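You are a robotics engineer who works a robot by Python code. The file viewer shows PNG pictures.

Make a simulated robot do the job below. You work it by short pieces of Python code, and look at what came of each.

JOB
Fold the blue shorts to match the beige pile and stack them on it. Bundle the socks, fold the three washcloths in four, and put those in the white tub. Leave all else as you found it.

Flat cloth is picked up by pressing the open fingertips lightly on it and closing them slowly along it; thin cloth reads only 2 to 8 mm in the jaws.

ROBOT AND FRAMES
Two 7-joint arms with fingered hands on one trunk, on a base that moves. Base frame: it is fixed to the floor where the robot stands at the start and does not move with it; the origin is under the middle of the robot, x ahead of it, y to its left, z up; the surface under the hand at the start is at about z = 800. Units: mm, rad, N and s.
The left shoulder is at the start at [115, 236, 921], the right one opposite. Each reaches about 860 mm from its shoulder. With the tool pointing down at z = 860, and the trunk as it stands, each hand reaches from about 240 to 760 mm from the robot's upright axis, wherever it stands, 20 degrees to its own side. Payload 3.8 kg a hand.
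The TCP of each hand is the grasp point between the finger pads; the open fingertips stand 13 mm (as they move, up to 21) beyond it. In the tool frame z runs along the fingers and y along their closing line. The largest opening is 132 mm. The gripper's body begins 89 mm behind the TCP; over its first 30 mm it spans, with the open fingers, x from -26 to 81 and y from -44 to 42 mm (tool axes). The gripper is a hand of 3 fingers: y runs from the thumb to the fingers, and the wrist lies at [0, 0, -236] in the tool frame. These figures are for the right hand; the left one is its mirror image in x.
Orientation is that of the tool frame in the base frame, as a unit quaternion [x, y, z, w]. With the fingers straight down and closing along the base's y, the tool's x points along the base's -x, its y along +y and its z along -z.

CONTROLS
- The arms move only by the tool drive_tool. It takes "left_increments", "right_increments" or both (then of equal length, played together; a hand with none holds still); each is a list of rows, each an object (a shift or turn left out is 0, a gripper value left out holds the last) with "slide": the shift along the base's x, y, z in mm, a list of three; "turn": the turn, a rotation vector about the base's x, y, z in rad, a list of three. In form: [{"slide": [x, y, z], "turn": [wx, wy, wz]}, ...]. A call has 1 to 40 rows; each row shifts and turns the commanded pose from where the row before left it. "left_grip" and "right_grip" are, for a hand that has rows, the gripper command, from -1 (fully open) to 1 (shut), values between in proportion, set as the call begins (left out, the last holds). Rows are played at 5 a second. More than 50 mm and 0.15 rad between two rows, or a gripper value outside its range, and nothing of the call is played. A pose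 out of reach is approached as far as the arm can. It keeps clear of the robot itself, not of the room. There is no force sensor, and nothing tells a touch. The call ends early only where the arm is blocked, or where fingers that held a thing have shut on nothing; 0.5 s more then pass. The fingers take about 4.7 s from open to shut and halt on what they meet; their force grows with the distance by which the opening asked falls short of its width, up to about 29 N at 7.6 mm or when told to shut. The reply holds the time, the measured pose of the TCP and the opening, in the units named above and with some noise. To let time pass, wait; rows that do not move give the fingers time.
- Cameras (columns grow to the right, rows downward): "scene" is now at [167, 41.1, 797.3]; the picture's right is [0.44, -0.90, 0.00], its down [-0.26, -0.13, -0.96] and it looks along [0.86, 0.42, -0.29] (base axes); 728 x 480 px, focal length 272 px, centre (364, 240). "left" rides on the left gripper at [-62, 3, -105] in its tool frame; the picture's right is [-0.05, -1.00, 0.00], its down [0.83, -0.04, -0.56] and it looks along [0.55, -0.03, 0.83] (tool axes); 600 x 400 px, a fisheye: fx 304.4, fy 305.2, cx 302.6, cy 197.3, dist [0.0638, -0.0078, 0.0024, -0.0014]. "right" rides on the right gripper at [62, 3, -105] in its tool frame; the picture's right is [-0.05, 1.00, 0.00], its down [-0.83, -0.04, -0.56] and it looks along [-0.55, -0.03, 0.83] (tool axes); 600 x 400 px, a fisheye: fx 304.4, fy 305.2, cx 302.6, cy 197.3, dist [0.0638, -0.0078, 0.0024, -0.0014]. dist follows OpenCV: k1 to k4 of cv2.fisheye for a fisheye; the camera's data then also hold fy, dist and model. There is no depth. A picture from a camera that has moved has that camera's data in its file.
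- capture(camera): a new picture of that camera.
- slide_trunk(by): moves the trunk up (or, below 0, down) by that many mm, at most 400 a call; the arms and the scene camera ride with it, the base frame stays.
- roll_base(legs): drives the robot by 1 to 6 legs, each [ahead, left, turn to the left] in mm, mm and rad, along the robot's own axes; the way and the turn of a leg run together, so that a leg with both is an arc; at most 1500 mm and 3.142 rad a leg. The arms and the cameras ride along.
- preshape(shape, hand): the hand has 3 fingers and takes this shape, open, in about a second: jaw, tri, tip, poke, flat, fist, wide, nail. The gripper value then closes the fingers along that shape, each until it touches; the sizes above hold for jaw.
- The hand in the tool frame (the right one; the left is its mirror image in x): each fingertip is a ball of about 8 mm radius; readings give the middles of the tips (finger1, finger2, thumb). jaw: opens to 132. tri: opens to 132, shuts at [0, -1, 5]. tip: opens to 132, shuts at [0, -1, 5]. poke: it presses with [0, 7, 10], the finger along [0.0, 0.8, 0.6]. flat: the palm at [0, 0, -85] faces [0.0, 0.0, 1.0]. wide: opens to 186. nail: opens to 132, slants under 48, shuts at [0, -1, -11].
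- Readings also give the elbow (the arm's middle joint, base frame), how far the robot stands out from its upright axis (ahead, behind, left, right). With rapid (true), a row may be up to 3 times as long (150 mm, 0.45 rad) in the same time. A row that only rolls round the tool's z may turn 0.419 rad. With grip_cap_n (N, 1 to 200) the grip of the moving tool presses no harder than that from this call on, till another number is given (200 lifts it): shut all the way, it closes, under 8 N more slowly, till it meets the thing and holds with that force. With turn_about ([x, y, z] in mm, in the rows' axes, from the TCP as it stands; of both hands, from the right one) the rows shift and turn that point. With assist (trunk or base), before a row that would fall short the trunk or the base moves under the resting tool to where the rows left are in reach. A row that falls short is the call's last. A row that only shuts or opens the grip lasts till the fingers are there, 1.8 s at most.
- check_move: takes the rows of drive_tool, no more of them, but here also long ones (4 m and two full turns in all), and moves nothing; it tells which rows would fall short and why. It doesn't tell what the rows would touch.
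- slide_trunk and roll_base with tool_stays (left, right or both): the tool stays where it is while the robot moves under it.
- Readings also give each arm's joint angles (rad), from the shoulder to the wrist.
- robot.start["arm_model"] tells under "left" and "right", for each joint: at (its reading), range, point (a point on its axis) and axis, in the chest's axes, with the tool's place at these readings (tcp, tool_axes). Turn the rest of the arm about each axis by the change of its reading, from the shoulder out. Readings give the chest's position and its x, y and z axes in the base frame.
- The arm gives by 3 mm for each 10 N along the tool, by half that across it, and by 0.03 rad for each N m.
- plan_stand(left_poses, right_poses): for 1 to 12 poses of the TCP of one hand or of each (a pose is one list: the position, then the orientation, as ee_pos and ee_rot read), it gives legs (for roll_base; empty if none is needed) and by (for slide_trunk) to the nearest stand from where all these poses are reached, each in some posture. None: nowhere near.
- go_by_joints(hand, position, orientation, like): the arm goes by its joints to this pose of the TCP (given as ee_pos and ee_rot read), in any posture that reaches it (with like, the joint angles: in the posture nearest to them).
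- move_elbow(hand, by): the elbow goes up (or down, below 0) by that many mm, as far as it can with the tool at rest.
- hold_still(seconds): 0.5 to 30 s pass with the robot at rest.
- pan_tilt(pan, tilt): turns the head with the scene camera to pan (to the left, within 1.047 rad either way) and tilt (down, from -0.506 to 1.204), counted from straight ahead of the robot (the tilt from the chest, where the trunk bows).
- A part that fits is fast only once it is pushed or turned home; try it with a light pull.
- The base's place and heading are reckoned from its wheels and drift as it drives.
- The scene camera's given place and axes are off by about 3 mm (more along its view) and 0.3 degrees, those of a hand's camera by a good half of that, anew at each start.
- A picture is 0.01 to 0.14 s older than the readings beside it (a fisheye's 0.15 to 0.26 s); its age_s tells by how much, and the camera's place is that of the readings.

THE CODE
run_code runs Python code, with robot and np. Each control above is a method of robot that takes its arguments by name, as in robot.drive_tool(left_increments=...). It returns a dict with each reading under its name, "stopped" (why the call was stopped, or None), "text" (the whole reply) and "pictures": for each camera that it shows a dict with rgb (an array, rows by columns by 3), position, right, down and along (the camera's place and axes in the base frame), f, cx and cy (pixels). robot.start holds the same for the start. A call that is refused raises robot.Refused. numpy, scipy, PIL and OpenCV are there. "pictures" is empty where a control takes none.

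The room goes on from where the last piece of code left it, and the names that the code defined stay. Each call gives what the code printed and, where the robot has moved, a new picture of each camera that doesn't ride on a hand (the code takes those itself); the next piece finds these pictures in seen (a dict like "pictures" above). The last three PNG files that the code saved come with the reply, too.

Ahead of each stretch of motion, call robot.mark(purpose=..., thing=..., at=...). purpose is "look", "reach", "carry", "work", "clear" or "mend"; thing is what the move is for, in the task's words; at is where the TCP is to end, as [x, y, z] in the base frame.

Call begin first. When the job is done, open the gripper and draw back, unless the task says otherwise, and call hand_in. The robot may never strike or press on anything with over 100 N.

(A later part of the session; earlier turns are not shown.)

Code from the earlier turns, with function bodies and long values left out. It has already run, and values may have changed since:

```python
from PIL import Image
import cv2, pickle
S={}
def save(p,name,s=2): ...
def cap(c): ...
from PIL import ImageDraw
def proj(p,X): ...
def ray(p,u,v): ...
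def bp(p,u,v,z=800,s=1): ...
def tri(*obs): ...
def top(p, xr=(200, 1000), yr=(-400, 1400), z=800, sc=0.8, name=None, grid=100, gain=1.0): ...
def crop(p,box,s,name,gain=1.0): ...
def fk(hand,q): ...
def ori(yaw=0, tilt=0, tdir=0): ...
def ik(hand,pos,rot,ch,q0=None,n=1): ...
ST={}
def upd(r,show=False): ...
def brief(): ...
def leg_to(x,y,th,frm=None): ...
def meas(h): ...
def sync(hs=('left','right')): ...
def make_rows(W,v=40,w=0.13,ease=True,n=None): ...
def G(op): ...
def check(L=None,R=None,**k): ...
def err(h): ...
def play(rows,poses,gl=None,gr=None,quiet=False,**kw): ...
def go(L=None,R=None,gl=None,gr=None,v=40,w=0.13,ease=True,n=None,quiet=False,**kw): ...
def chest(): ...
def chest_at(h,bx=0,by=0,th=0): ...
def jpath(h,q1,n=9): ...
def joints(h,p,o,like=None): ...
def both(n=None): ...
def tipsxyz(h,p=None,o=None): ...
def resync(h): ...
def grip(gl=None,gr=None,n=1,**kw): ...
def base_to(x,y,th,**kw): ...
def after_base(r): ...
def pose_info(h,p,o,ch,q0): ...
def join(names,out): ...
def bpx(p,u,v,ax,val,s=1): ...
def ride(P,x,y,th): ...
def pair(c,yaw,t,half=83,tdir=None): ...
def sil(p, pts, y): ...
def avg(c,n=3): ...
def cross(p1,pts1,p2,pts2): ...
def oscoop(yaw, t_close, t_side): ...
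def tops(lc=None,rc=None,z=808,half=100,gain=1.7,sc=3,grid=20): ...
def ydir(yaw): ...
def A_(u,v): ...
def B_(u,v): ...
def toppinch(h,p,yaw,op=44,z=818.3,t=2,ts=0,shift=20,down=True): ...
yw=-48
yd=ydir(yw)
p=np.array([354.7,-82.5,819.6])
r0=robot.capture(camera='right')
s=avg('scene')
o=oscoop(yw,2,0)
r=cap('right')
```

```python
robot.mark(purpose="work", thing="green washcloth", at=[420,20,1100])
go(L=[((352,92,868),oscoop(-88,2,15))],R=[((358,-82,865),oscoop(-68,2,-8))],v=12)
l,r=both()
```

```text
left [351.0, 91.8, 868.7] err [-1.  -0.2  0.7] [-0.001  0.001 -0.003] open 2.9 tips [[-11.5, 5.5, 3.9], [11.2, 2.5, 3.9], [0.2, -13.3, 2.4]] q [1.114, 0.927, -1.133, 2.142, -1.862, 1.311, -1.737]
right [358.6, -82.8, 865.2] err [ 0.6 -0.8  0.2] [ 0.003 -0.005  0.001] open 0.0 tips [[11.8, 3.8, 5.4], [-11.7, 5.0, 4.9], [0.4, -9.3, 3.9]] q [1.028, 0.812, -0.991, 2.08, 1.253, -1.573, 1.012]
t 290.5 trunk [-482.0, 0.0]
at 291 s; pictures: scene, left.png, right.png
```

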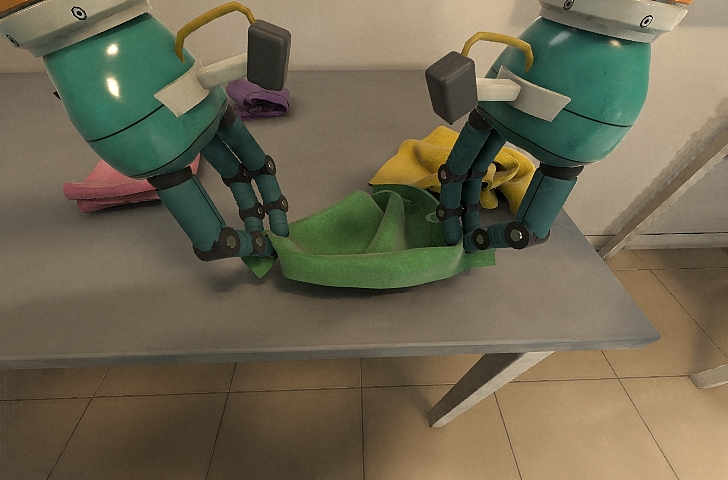

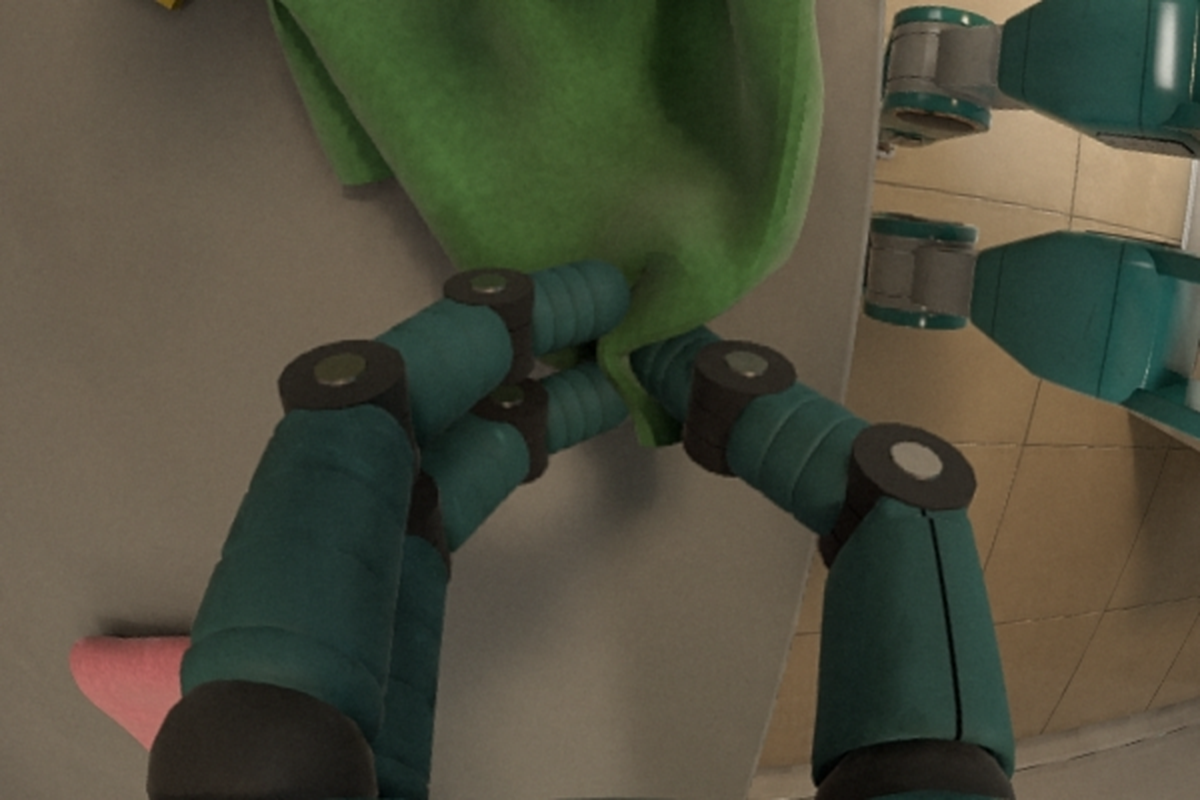

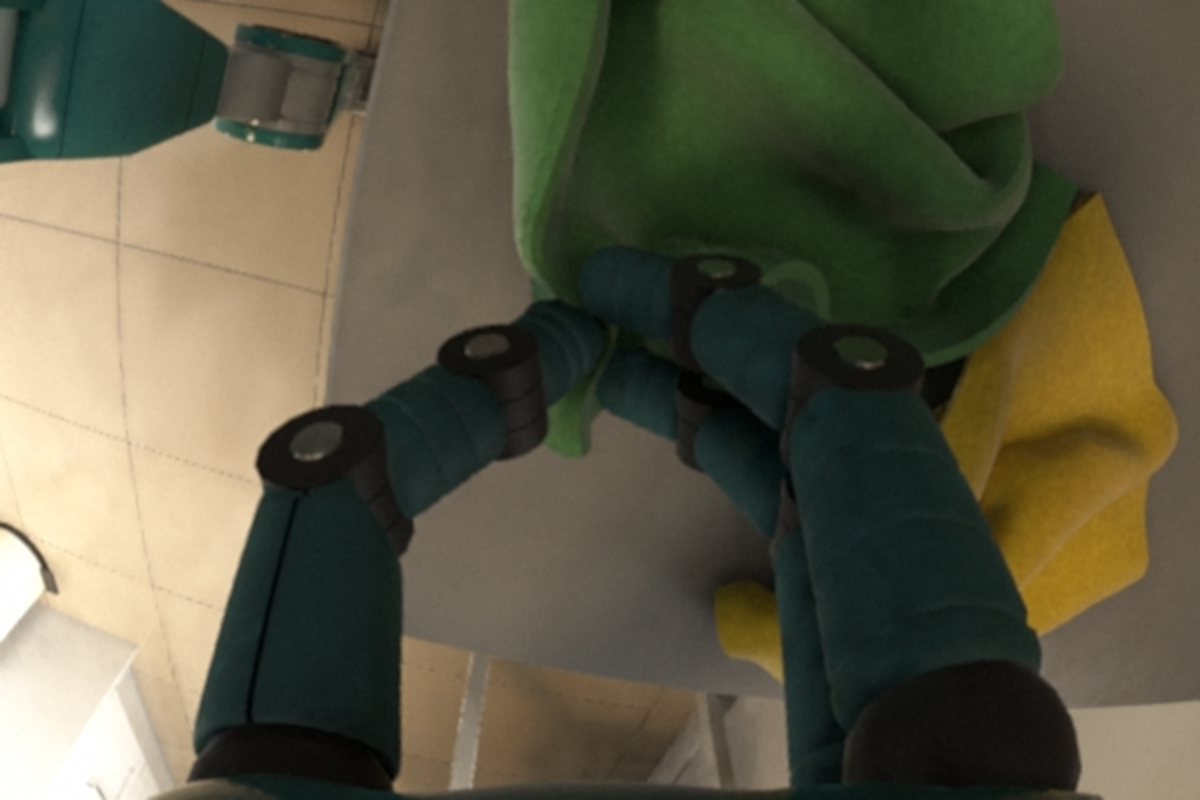

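```python
L=[((375,104,940),oscoop(-88,4,6)),((395,130,1020),oscoop(-88,8,0)),((400,190,1065),oscoop(-88,10,0))]
R=[((382,-92,940),oscoop(-82,4,-4)),((402,-72,1020),oscoop(-88,8,0)),((407,-16,1065),oscoop(-88,10,0))]
r=check(L=L,R=R,v=25)
if 'every row' in r['text']:
    go(L=L,R=R,v=25)
    l,r=both()
```

```text
12 rows: every row is in reach
left fingertips at the last pose, as now bent (base frame): [[406.0, 178.0, 1062.0], [402.0, 202.0, 1062.0], [387.0, 189.0, 1060.0]]
right fingertips at the last pose, as now bent (base frame): [[412.0, -5.0, 1061.0], [413.0, -29.0, 1062.0], [399.0, -17.0, 1060.0]]
left [399.1, 189.1, 1066.7] err [-0.9 -0.9  1.7] [0.004 0.    0.001] open 2.9 tips [[-11.5, 5.5, 3.9], [11.2, 2.5, 3.9], [0.7, -11.7, 2.3]] q [1.499, 1.143, -0.939, 2.108, -1.511, 1.724, -1.847]
right [406.4, -14.8, 1066.7] err [-0.6  1.2  1.7] [ 0.003 -0.001 -0.001] open 0.0 tips [[11.8, 3.8, 5.4], [-11.7, 5.0, 4.9], [0.0, -8.4, 3.4]] q [1.714, 0.716, -1.096, 1.902, 1.587, -1.716, 1.546]
t 293.3 trunk [-482.0, 0.0]
at 294 s; pictures: scene, left.png, right.png
```

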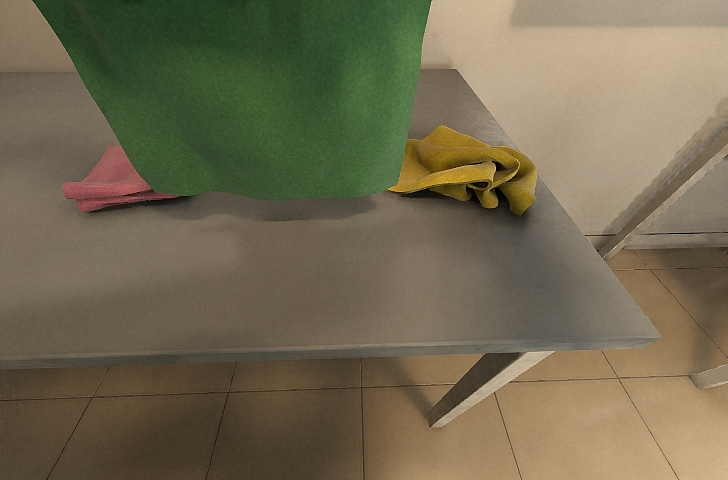

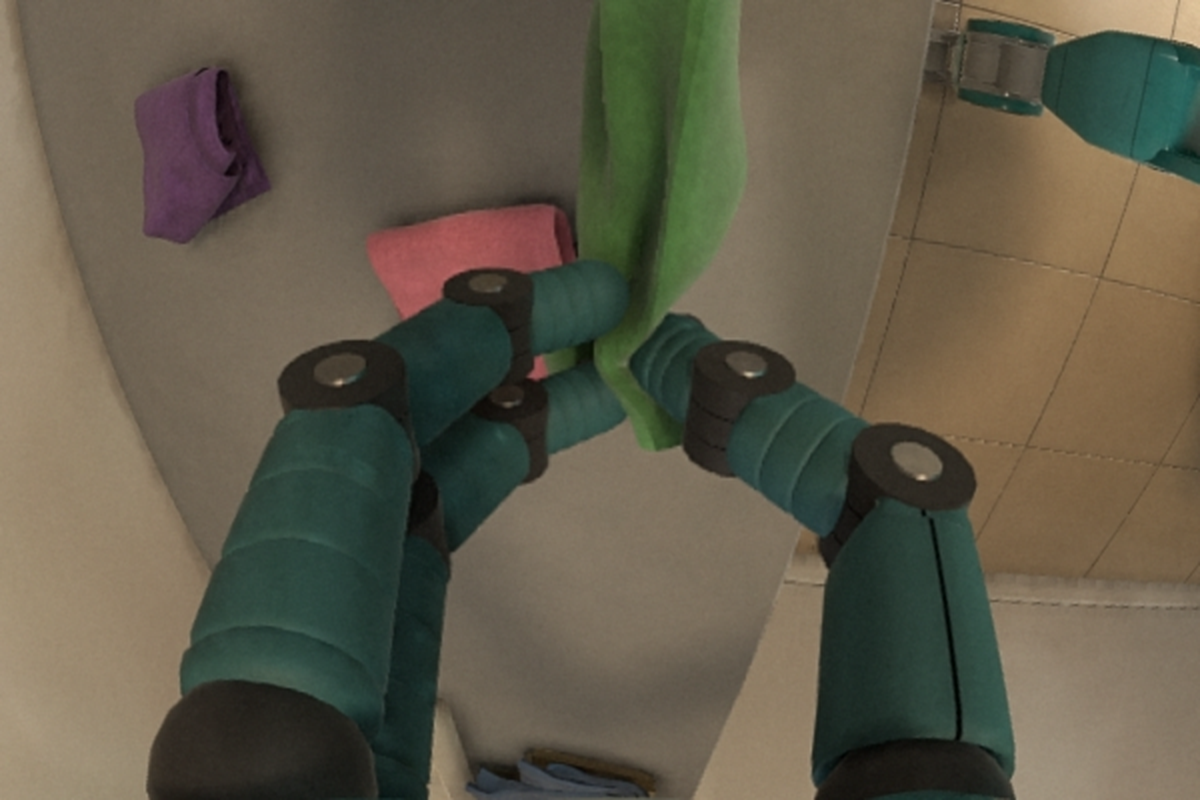

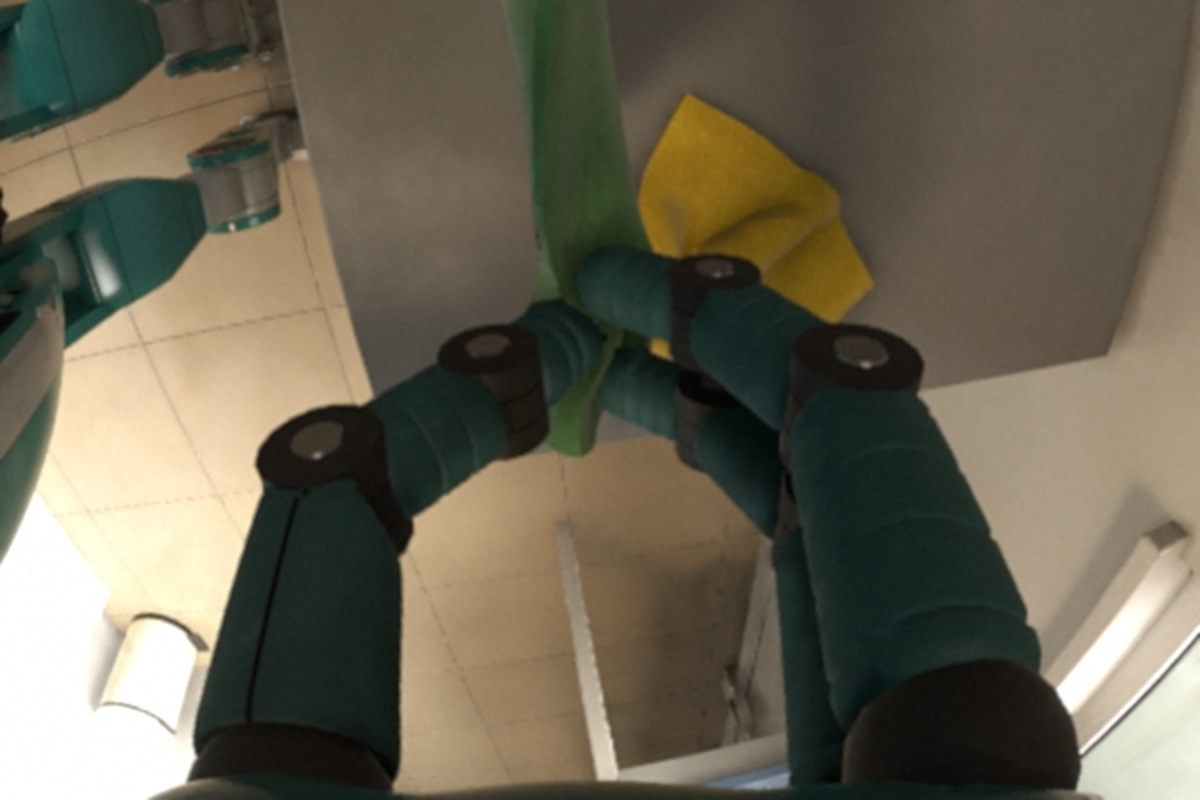

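```python
def front(p,x0,yr,zr,sc=3,name='t',gain=1.8,grid=20,slope=0,yc=0):
    zs=np.arange(zr[1],zr[0],-1/sc); ys=np.arange(yr[1],yr[0],-1/sc); Y,Z=np.meshgrid(ys,zs)
    uv=proj(p,np.stack([x0+slope*(Y-yc),Y,Z],-1)).astype(np.float32)
    im=np.clip(cv2.remap(p['rgb'],uv[...,0],uv[...,1],cv2.INTER_CUBIC).astype(float)*gain,0,255).astype(np.uint8)
    I=Image.fromarray(im); d=ImageDraw.Draw(I,'RGBA')
    for z in range(int(np.ceil(zr[0]/grid))*grid,int(zr[1]),grid):
        v=(zr[1]-z)*sc; d.line([(0,v),(I.width,v)],fill=(255,255,255,50)); d.text((2,v),str(z),fill=(255,255,0))
    for y in range(int(np.ceil(yr[0]/grid))*grid,int(yr[1]),grid):
        u=(yr[1]-y)*sc; d.line([(u,0),(u,I.height)],fill=(255,255,255,50)); d.text((u+2,2),str(y),fill=(255,255,0))
    I.save(name+'.png')
s=avg('scene'); front(s,402,(-90,270),(790,1020),slope=-0.036,yc=87)
crop(s,(90,100,440,240),3,'c',2.2)
```

```text
at 296 s; pictures: t.png, c.png
```

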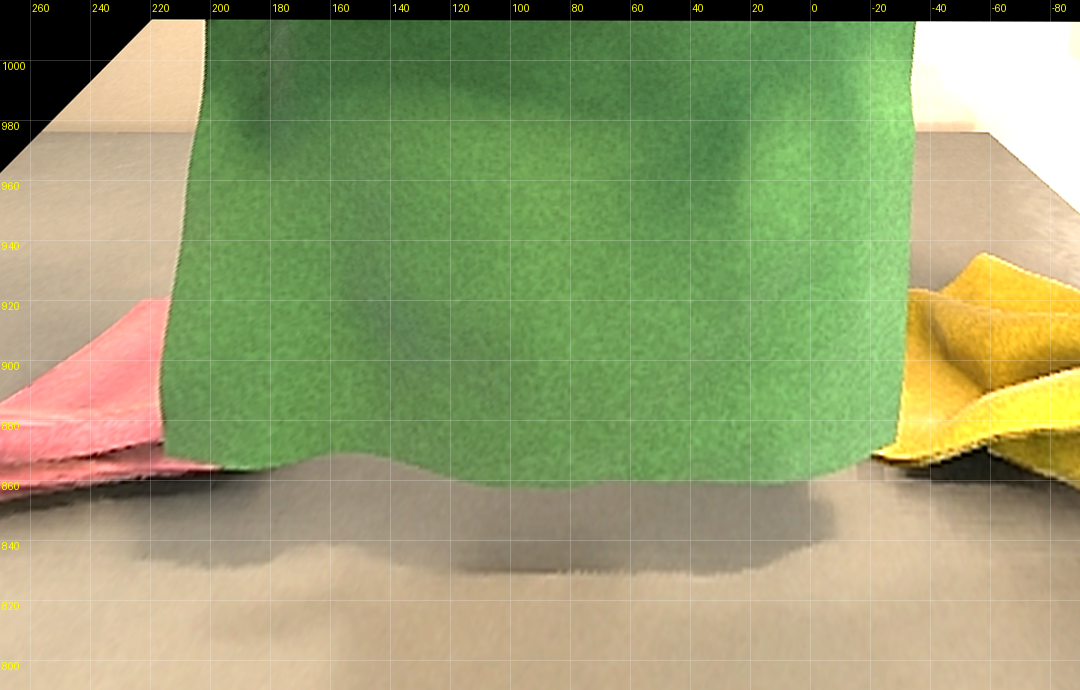

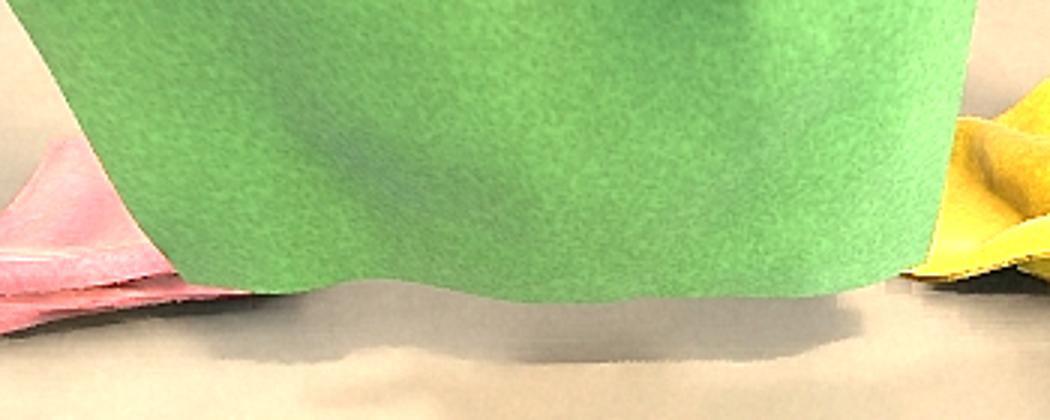

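```python
robot.mark(purpose="work", thing="green washcloth", at=[435,88,895])
base_to(-160,3,0.034)
def PR(x,z,t,half=109,yc=88,dzl=0,dzr=0):
    (pl,o),(pr,_)=pair((x,yc,z),-88,t,half)
    a,b=(pl,pr) if pl[1]>pr[1] else (pr,pl)
    o=oscoop(-88,t,0)
    return (a+[0,0,dzl],o),(b+[0,0,dzr],o)
W=[PR(238,1002,10),PR(290,1000,10),PR(345,998,10)]
print(W[0][0][0],W[0][1][0])
r=check(L=[w[0] for w in W],R=[w[1] for w in W],v=18)
W2=W+[PR(440,900,10),PR(395,880,5),PR(352,828,0)]
r2=check(L=[w[0] for w in W2],R=[w[1] for w in W2],v=30)
if 'every row' in r['text'] and 'every row' in r2['text']:
    go(L=[w[0] for w in W],R=[w[1] for w in W],v=18)
```

```text
left [234.4, 190.5, 1066.3] [0.691, 0.717, 0.063, 0.059] open 2.9 q [1.499, 1.143, -0.941, 2.11, -1.511, 1.724, -1.845] elbow [84.7, 458.9, 1235.1]
right [242.6, -14.1, 1066.2] [0.691, 0.718, 0.065, 0.059] open 0.0 q [1.712, 0.717, -1.094, 1.904, 1.587, -1.716, 1.545] elbow [182.8, -311.0, 1249.0]
t 298.2 base [-163.8, 0.7, 0.035] trunk [-481.0, 0.0]
[ 234.19595486  196.93360015 1002.        ] [ 241.80404514  -20.93360015 1002.        ]
12 rows: every row is in reach
left fingertips at the last pose, as now bent (base frame): [[347.0, 184.0, 996.0], [343.0, 208.0, 995.0], [330.0, 196.0, 994.0]]
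right fingertips at the last pose, as now bent (base frame): [[353.0, -9.0, 995.0], [355.0, -33.0, 995.0], [341.0, -22.0, 994.0]]
17 rows: every row is in reach
left fingertips at the last pose, as now bent (base frame): [[353.0, 184.0, 825.0], [350.0, 208.0, 825.0], [336.0, 196.0, 826.0]]
right fingertips at the last pose, as now bent (base frame): [[359.0, -9.0, 824.0], [361.0, -33.0, 824.0], [347.0, -21.0, 825.0]]
left [339.9, 193.0, 999.2] err [-1.3 -3.9  1.2] [-0.003  0.002 -0.003] open 2.9 tips [[-11.5, 5.5, 3.9], [11.2, 2.5, 3.9], [0.7, -11.7, 2.3]] q [1.431, 0.974, -1.047, 1.721, -1.714, 1.606, -2.115]
right [346.8, -16.4, 999.7] err [-2.   4.5  1.7] [ 0.012 -0.002  0.006] open 0.0 tips [[11.8, 3.8, 5.4], [-11.7, 5.0, 4.9], [0.0, -8.4, 3.4]] q [1.625, 0.639, -1.196, 1.538, 1.438, -1.571, 1.225]
t 301.4 trunk [-481.0, 0.0]
at 301 s; pictures: scene
```

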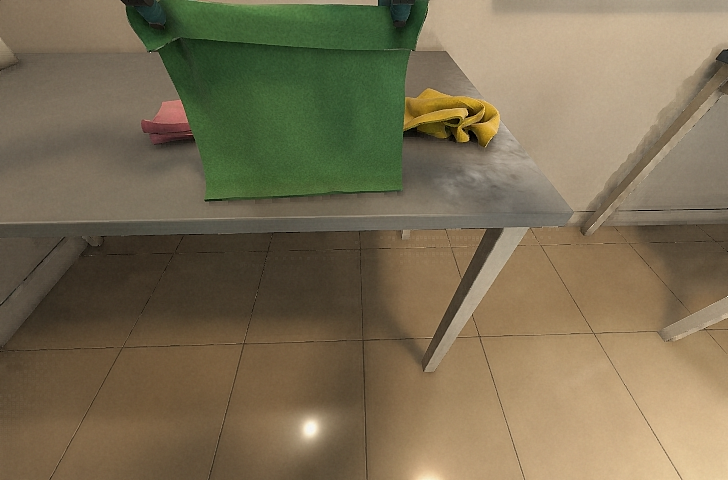

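```python
s=avg('scene'); crop(s,(110,0,450,230),3,'c',1.8)
print(bp(s,205,199.5,806),bp(s,402,189.5,806))
front(s,345,(-90,270),(790,1020),slope=-0.036,yc=87)
```

```text
[296.97513256 217.13714826 806.        ] [322.11438155 -44.14803457 806.        ]
at 302 s; pictures: c.png, t.png
```

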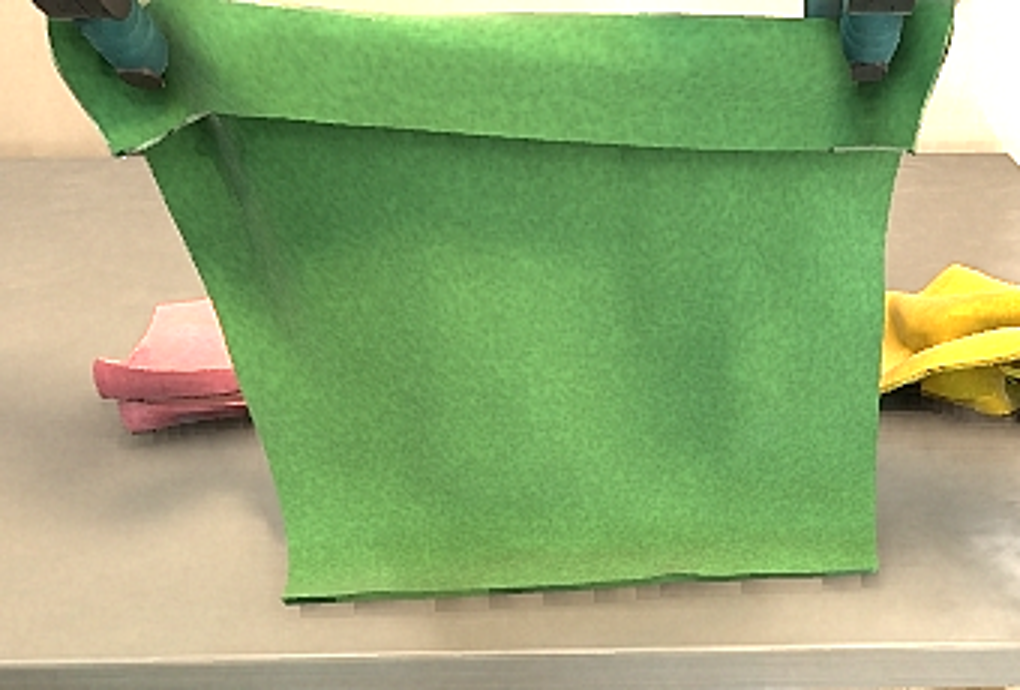

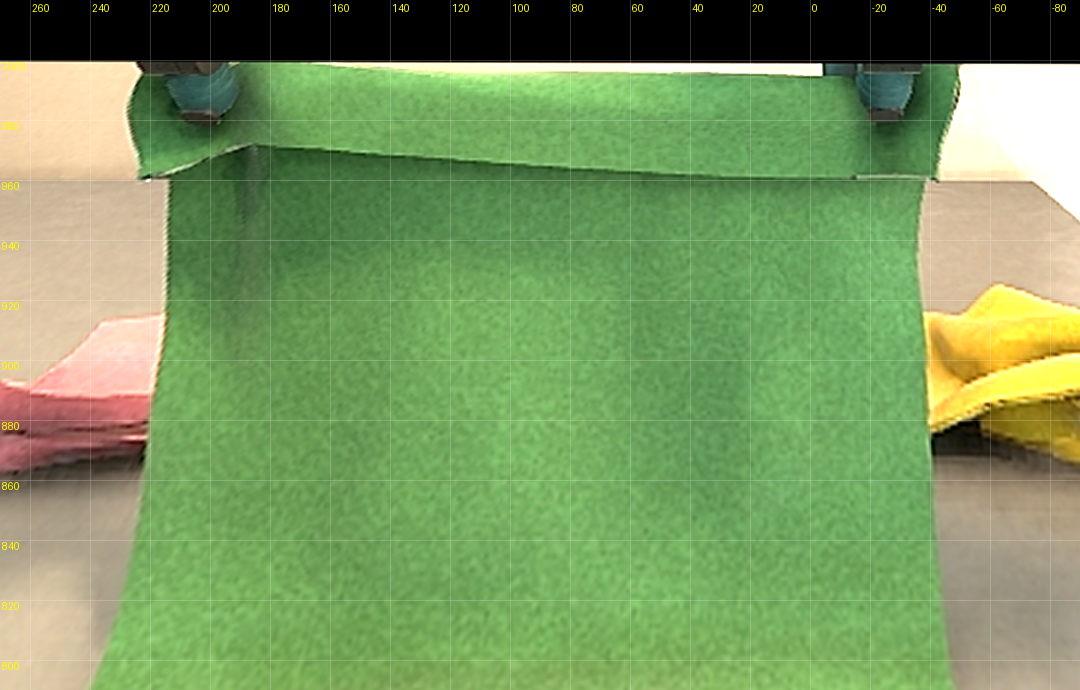

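```python
def PR(x,z,t,half=102,yc=88,yaw=-85,dzl=0,dzr=0):
    (pl,o),(pr,_)=pair((x,yc,z),yaw,t,half)
    a,b=(pl,pr) if pl[1]>pr[1] else (pr,pl)
    o=oscoop(yaw,t,0)
    return (a+[0,0,dzl],o),(b+[0,0,dzr],o)
def goW(W,**k): return go(L=[w[0] for w in W],R=[w[1] for w in W],**k)
def checkW(W,**k): return 'every row' in check(L=[w[0] for w in W],R=[w[1] for w in W],**k)['text']
W=[PR(392,952,6,yc=91),PR(434,895,0,yc=95)]
if checkW(W,v=18):
    goW(W,v=18)
    s=avg('scene'); crop(s,(160,30,430,220),4,'c',1.8)
    l,r=tops(lc=(380,190),rc=(390,0),half=110,gain=2.2)
```

```text
10 rows: every row is in reach
left fingertips at the last pose, as now bent (base frame): [[431.0, 184.0, 892.0], [426.0, 208.0, 892.0], [413.0, 195.0, 893.0]]
right fingertips at the last pose, as now bent (base frame): [[445.0, 5.0, 891.0], [449.0, -19.0, 891.0], [435.0, -8.0, 892.0]]
left [424.6, 195.3, 894.7] err [-0.5 -1.3 -0.3] [-0.001 -0.001 -0.004] open 2.9 tips [[-11.5, 5.5, 3.9], [11.2, 2.5, 3.9], [0.7, -11.7, 2.3]] q [1.428, 0.628, -1.147, 0.969, -1.723, 1.527, -2.487]
right [441.6, -5.3, 894.9] err [-1.3  1.3 -0.1] [0.001 0.001 0.   ] open 0.0 tips [[11.8, 3.8, 5.4], [-11.7, 5.0, 4.9], [0.0, -8.4, 3.4]] q [1.618, 0.143, -1.216, 0.382, 1.461, -1.484, 0.497]
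t 304.7 trunk [-481.0, 0.0]
at 305 s; pictures: scene, c.png, j.png
```

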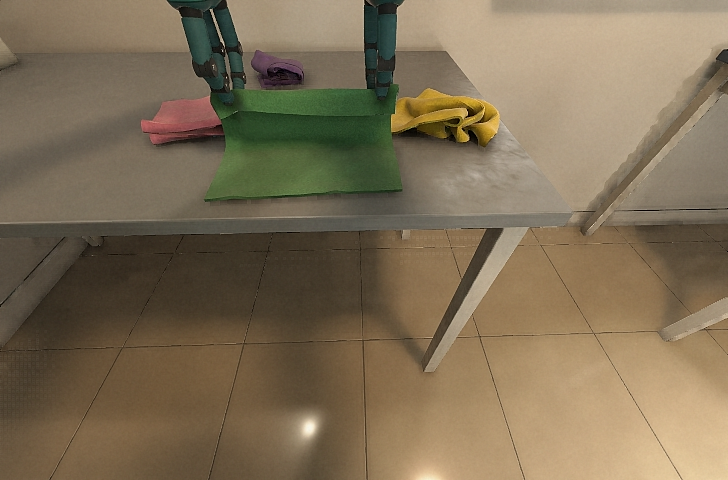

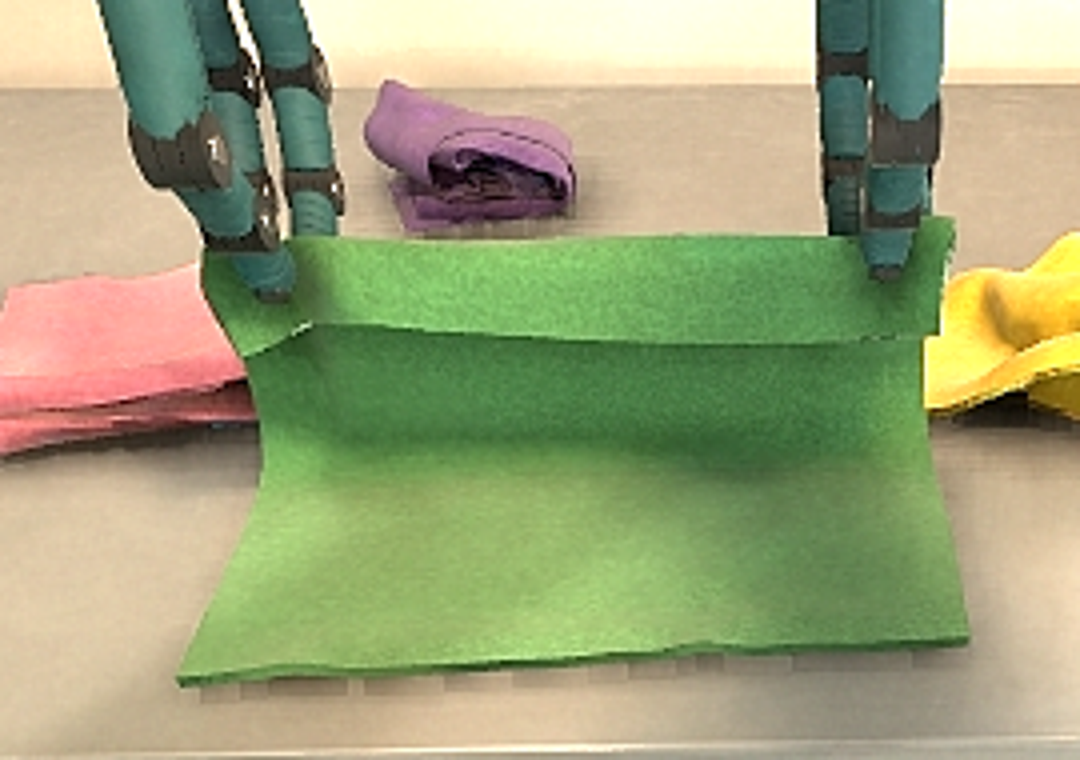

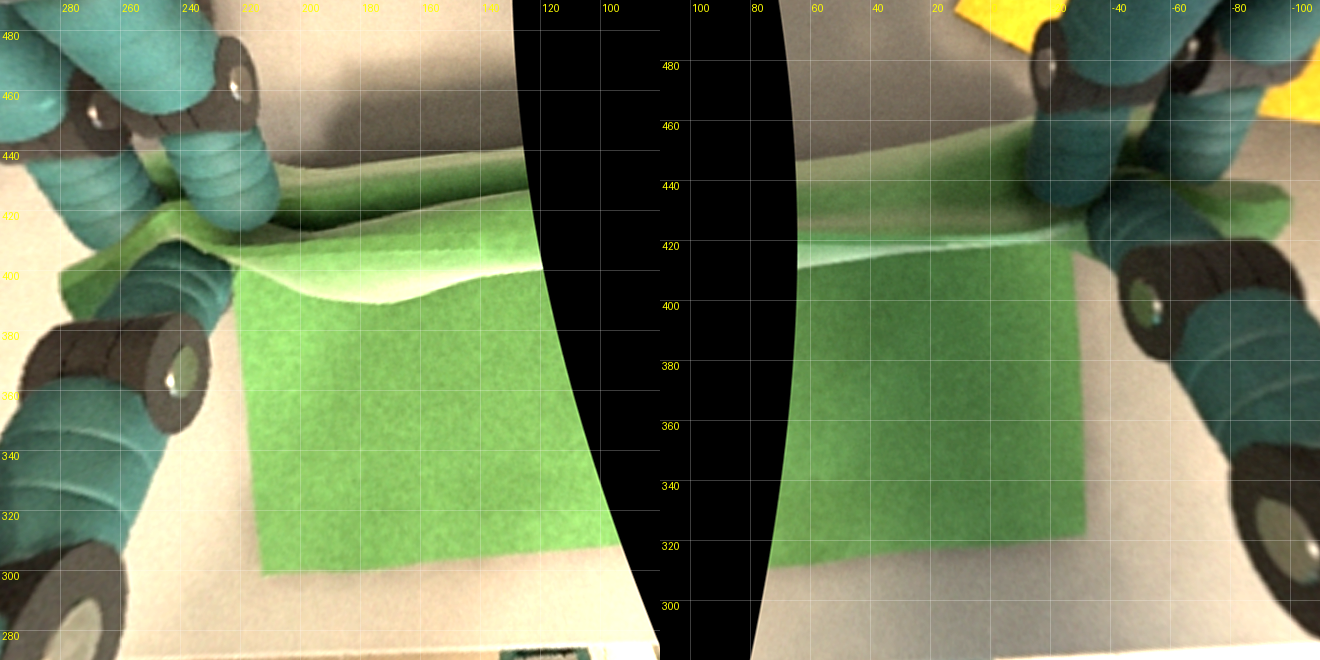

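```python
k=dict(half=100,yc=94,yaw=-84.5)
W=[PR(408,889,-8,**k),PR(378,868,-19,**k),PR(362,843,-25,**k)]
if checkW(W,v=14):
    goW(W,v=14)
    s=avg('scene'); crop(s,(160,60,430,220),4,'c',1.8)
    l,r=both()
```

```text
9 rows: right hand would fall short: row 3, 4, 5, 6, 7, 8 (row 3: the arm is stretched; short by 11.0 mm and 0.07 rad; the last pose is in reach with the trunk moved by -150.0 mm; with assist the robot looks for a place from which the rows are in reach)
left fingertips at the last pose, as now bent (base frame): [[356.0, 181.0, 838.0], [351.0, 205.0, 839.0], [340.0, 192.0, 846.0]]
right fingertips at the last pose, as now bent (base frame): [[372.0, 6.0, 838.0], [375.0, -18.0, 837.0], [362.0, -7.0, 843.0]]
at 305 s; pictures: scene
```

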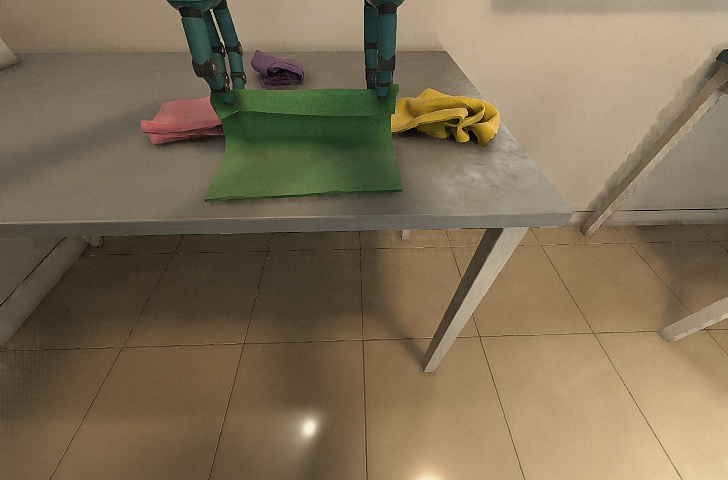

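```python
base_to(-40,40,0.035,tool_stays='both')
if checkW(W,v=14):
    goW(W,v=14)
    s=avg('scene'); S['x']=s
    l,r=both()
```

```text
left [422.4, 196.3, 894.5] [0.676, 0.737, 0.002, 0.0] open 2.9 q [1.314, 0.833, -1.147, 1.677, -1.74, 1.559, -2.004] elbow [248.9, 438.8, 1139.9]
right [440.3, -6.0, 895.4] [0.675, 0.738, 0.001, 0.002] open 0.0 q [1.436, 0.632, -1.239, 1.522, 1.428, -1.525, 1.117] elbow [305.2, -272.9, 1149.0]
t 308.0 base [-40.3, 36.4, 0.038] trunk [-481.0, 0.0]
9 rows: every row is in reach
left fingertips at the last pose, as now bent (base frame): [[357.0, 181.0, 838.0], [352.0, 205.0, 839.0], [341.0, 192.0, 846.0]]
right fingertips at the last pose, as now bent (base frame): [[372.0, 6.0, 837.0], [375.0, -18.0, 837.0], [363.0, -7.0, 843.0]]
left [353.5, 193.4, 843.7] err [ 1.1 -0.1  0.7] [ 0.003  0.001 -0.003] open 2.6 tips [[-11.2, 4.3, 4.0], [11.2, 2.5, 3.9], [-0.1, -12.9, 3.4]] q [1.227, 0.726, -1.173, 1.454, -1.473, 1.695, -2.131]
right [372.0, -6.1, 843.8] err [ 0.4 -0.6  0.8] [ 0.004 -0.002 -0.001] open 0.0 tips [[11.8, 3.8, 5.4], [-11.7, 5.0, 4.9], [0.1, -8.6, 4.7]] q [1.339, 0.49, -1.241, 1.258, 1.672, -1.693, 0.96]
t 311.0 trunk [-481.0, 0.0]
at 311 s; pictures: scene, left.png, right.png
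```

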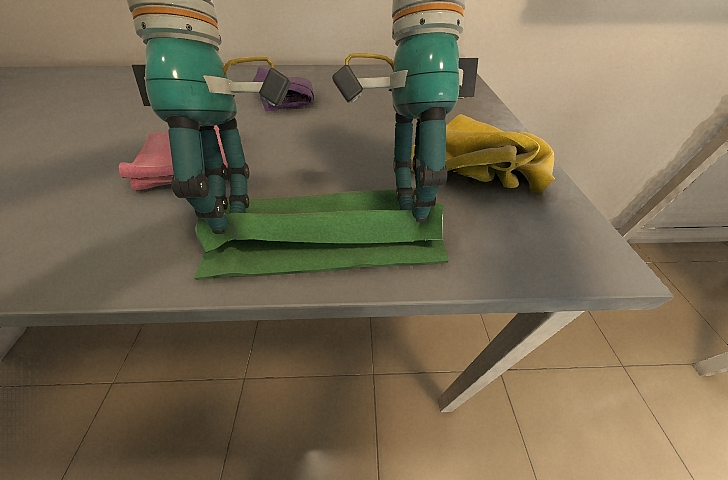

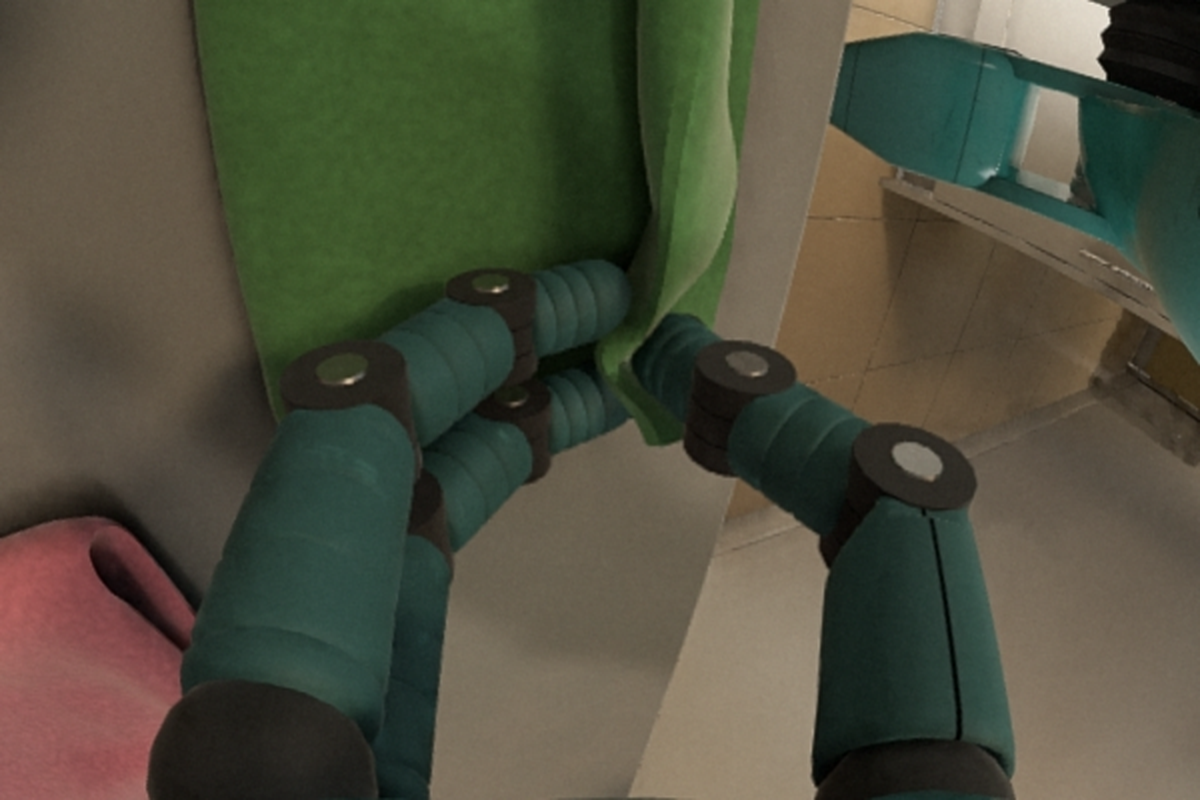

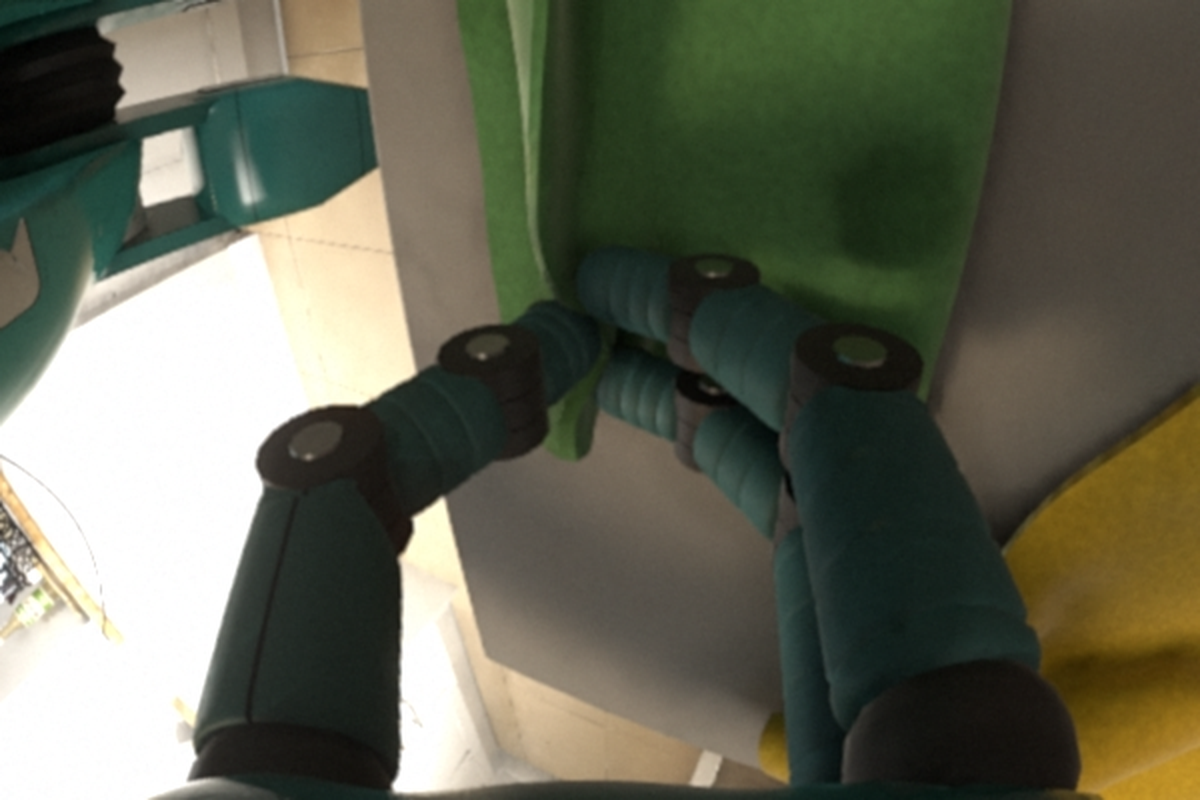

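```python
crop(s,(180,170,470,300),4,'c',1.8)
l,r=tops(lc=(370,170),rc=(385,15),half=100,gain=2.2,z=812)
```

```text
at 311 s; pictures: c.png, j.png
```

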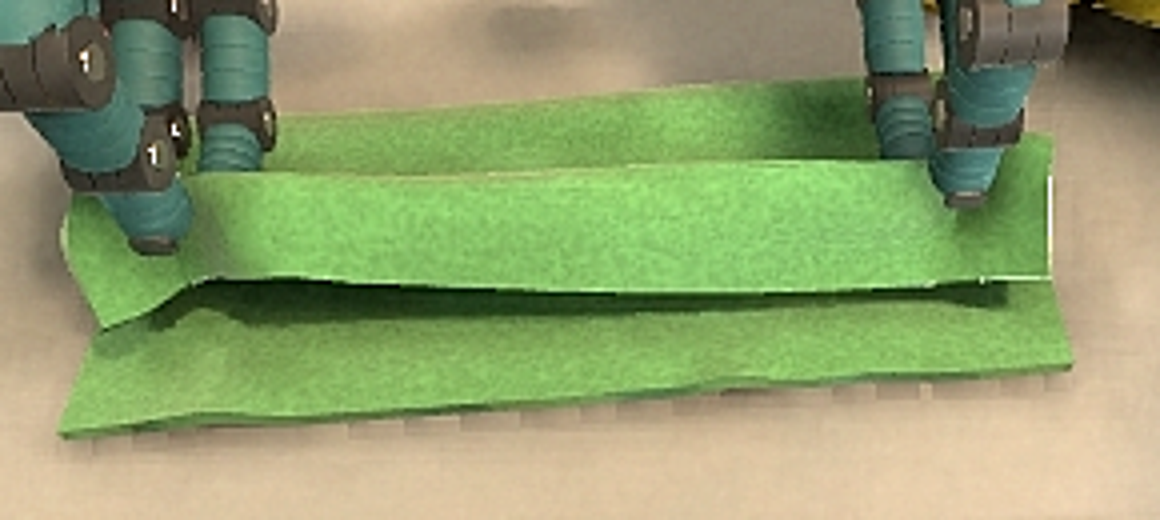

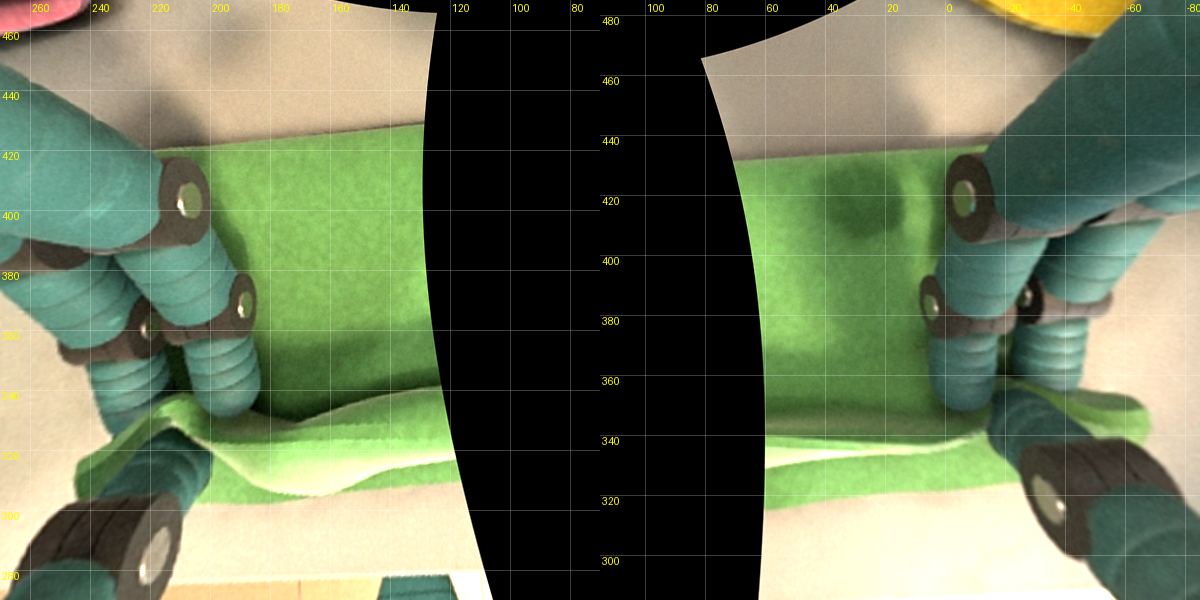

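```python
goW([PR(365,832,-20,**k),PR(364,824,0,**k)],v=6,w=0.08)
s=avg('scene'); crop(s,(180,170,470,300),4,'c0',1.8)
goW([PR(346,824,1,**k)],gl=44,gr=44,n=8,ease=False)
s=avg('scene'); crop(s,(180,170,470,300),4,'c',1.8)
l,r=tops(lc=(370,170),rc=(385,15),half=100,gain=2.2,z=812)
```

```text
left [354.6, 192.4, 825.2] err [ 0.2 -1.1  1.2] [ 0.    -0.003 -0.001] open 2.6 tips [[-12.0, 5.0, 4.8], [11.6, 2.5, 5.6], [-0.1, -11.4, 2.6]] q [1.166, 0.862, -1.22, 1.892, -1.883, 1.466, -1.831]
right [373.3, -5.4, 826.4] err [-0.3  0.1  2.4] [ 0.003  0.    -0.001] open 0.0 tips [[11.8, 3.8, 5.4], [-11.7, 5.0, 4.9], [-0.8, -7.6, 4.1]] q [1.307, 0.646, -1.319, 1.731, 1.297, -1.442, 1.292]
t 312.9 trunk [-481.0, 0.0]
left [337.5, 193.4, 824.6] err [ 1.1 -0.1  0.6] [ 0.001 -0.004  0.   ] open 42.7 tips [[-12.3, 29.7, 4.8], [12.3, 28.8, 5.1], [0.8, -31.7, 4.3]] q [1.147, 0.887, -1.229, 1.976, -1.922, 1.466, -1.77]
right [356.2, -5.5, 825.3] err [0.6 0.  1.3] [ 0.003  0.002 -0.001] open 26.2 tips [[12.0, 21.8, 4.0], [-11.8, 22.3, 3.7], [0.2, -14.8, 2.2]] q [1.292, 0.661, -1.326, 1.813, 1.26, -1.445, 1.36]
t 315.0 trunk [-481.0, 0.0]
at 315 s; pictures: scene, c0.png, c.png, j.png
```

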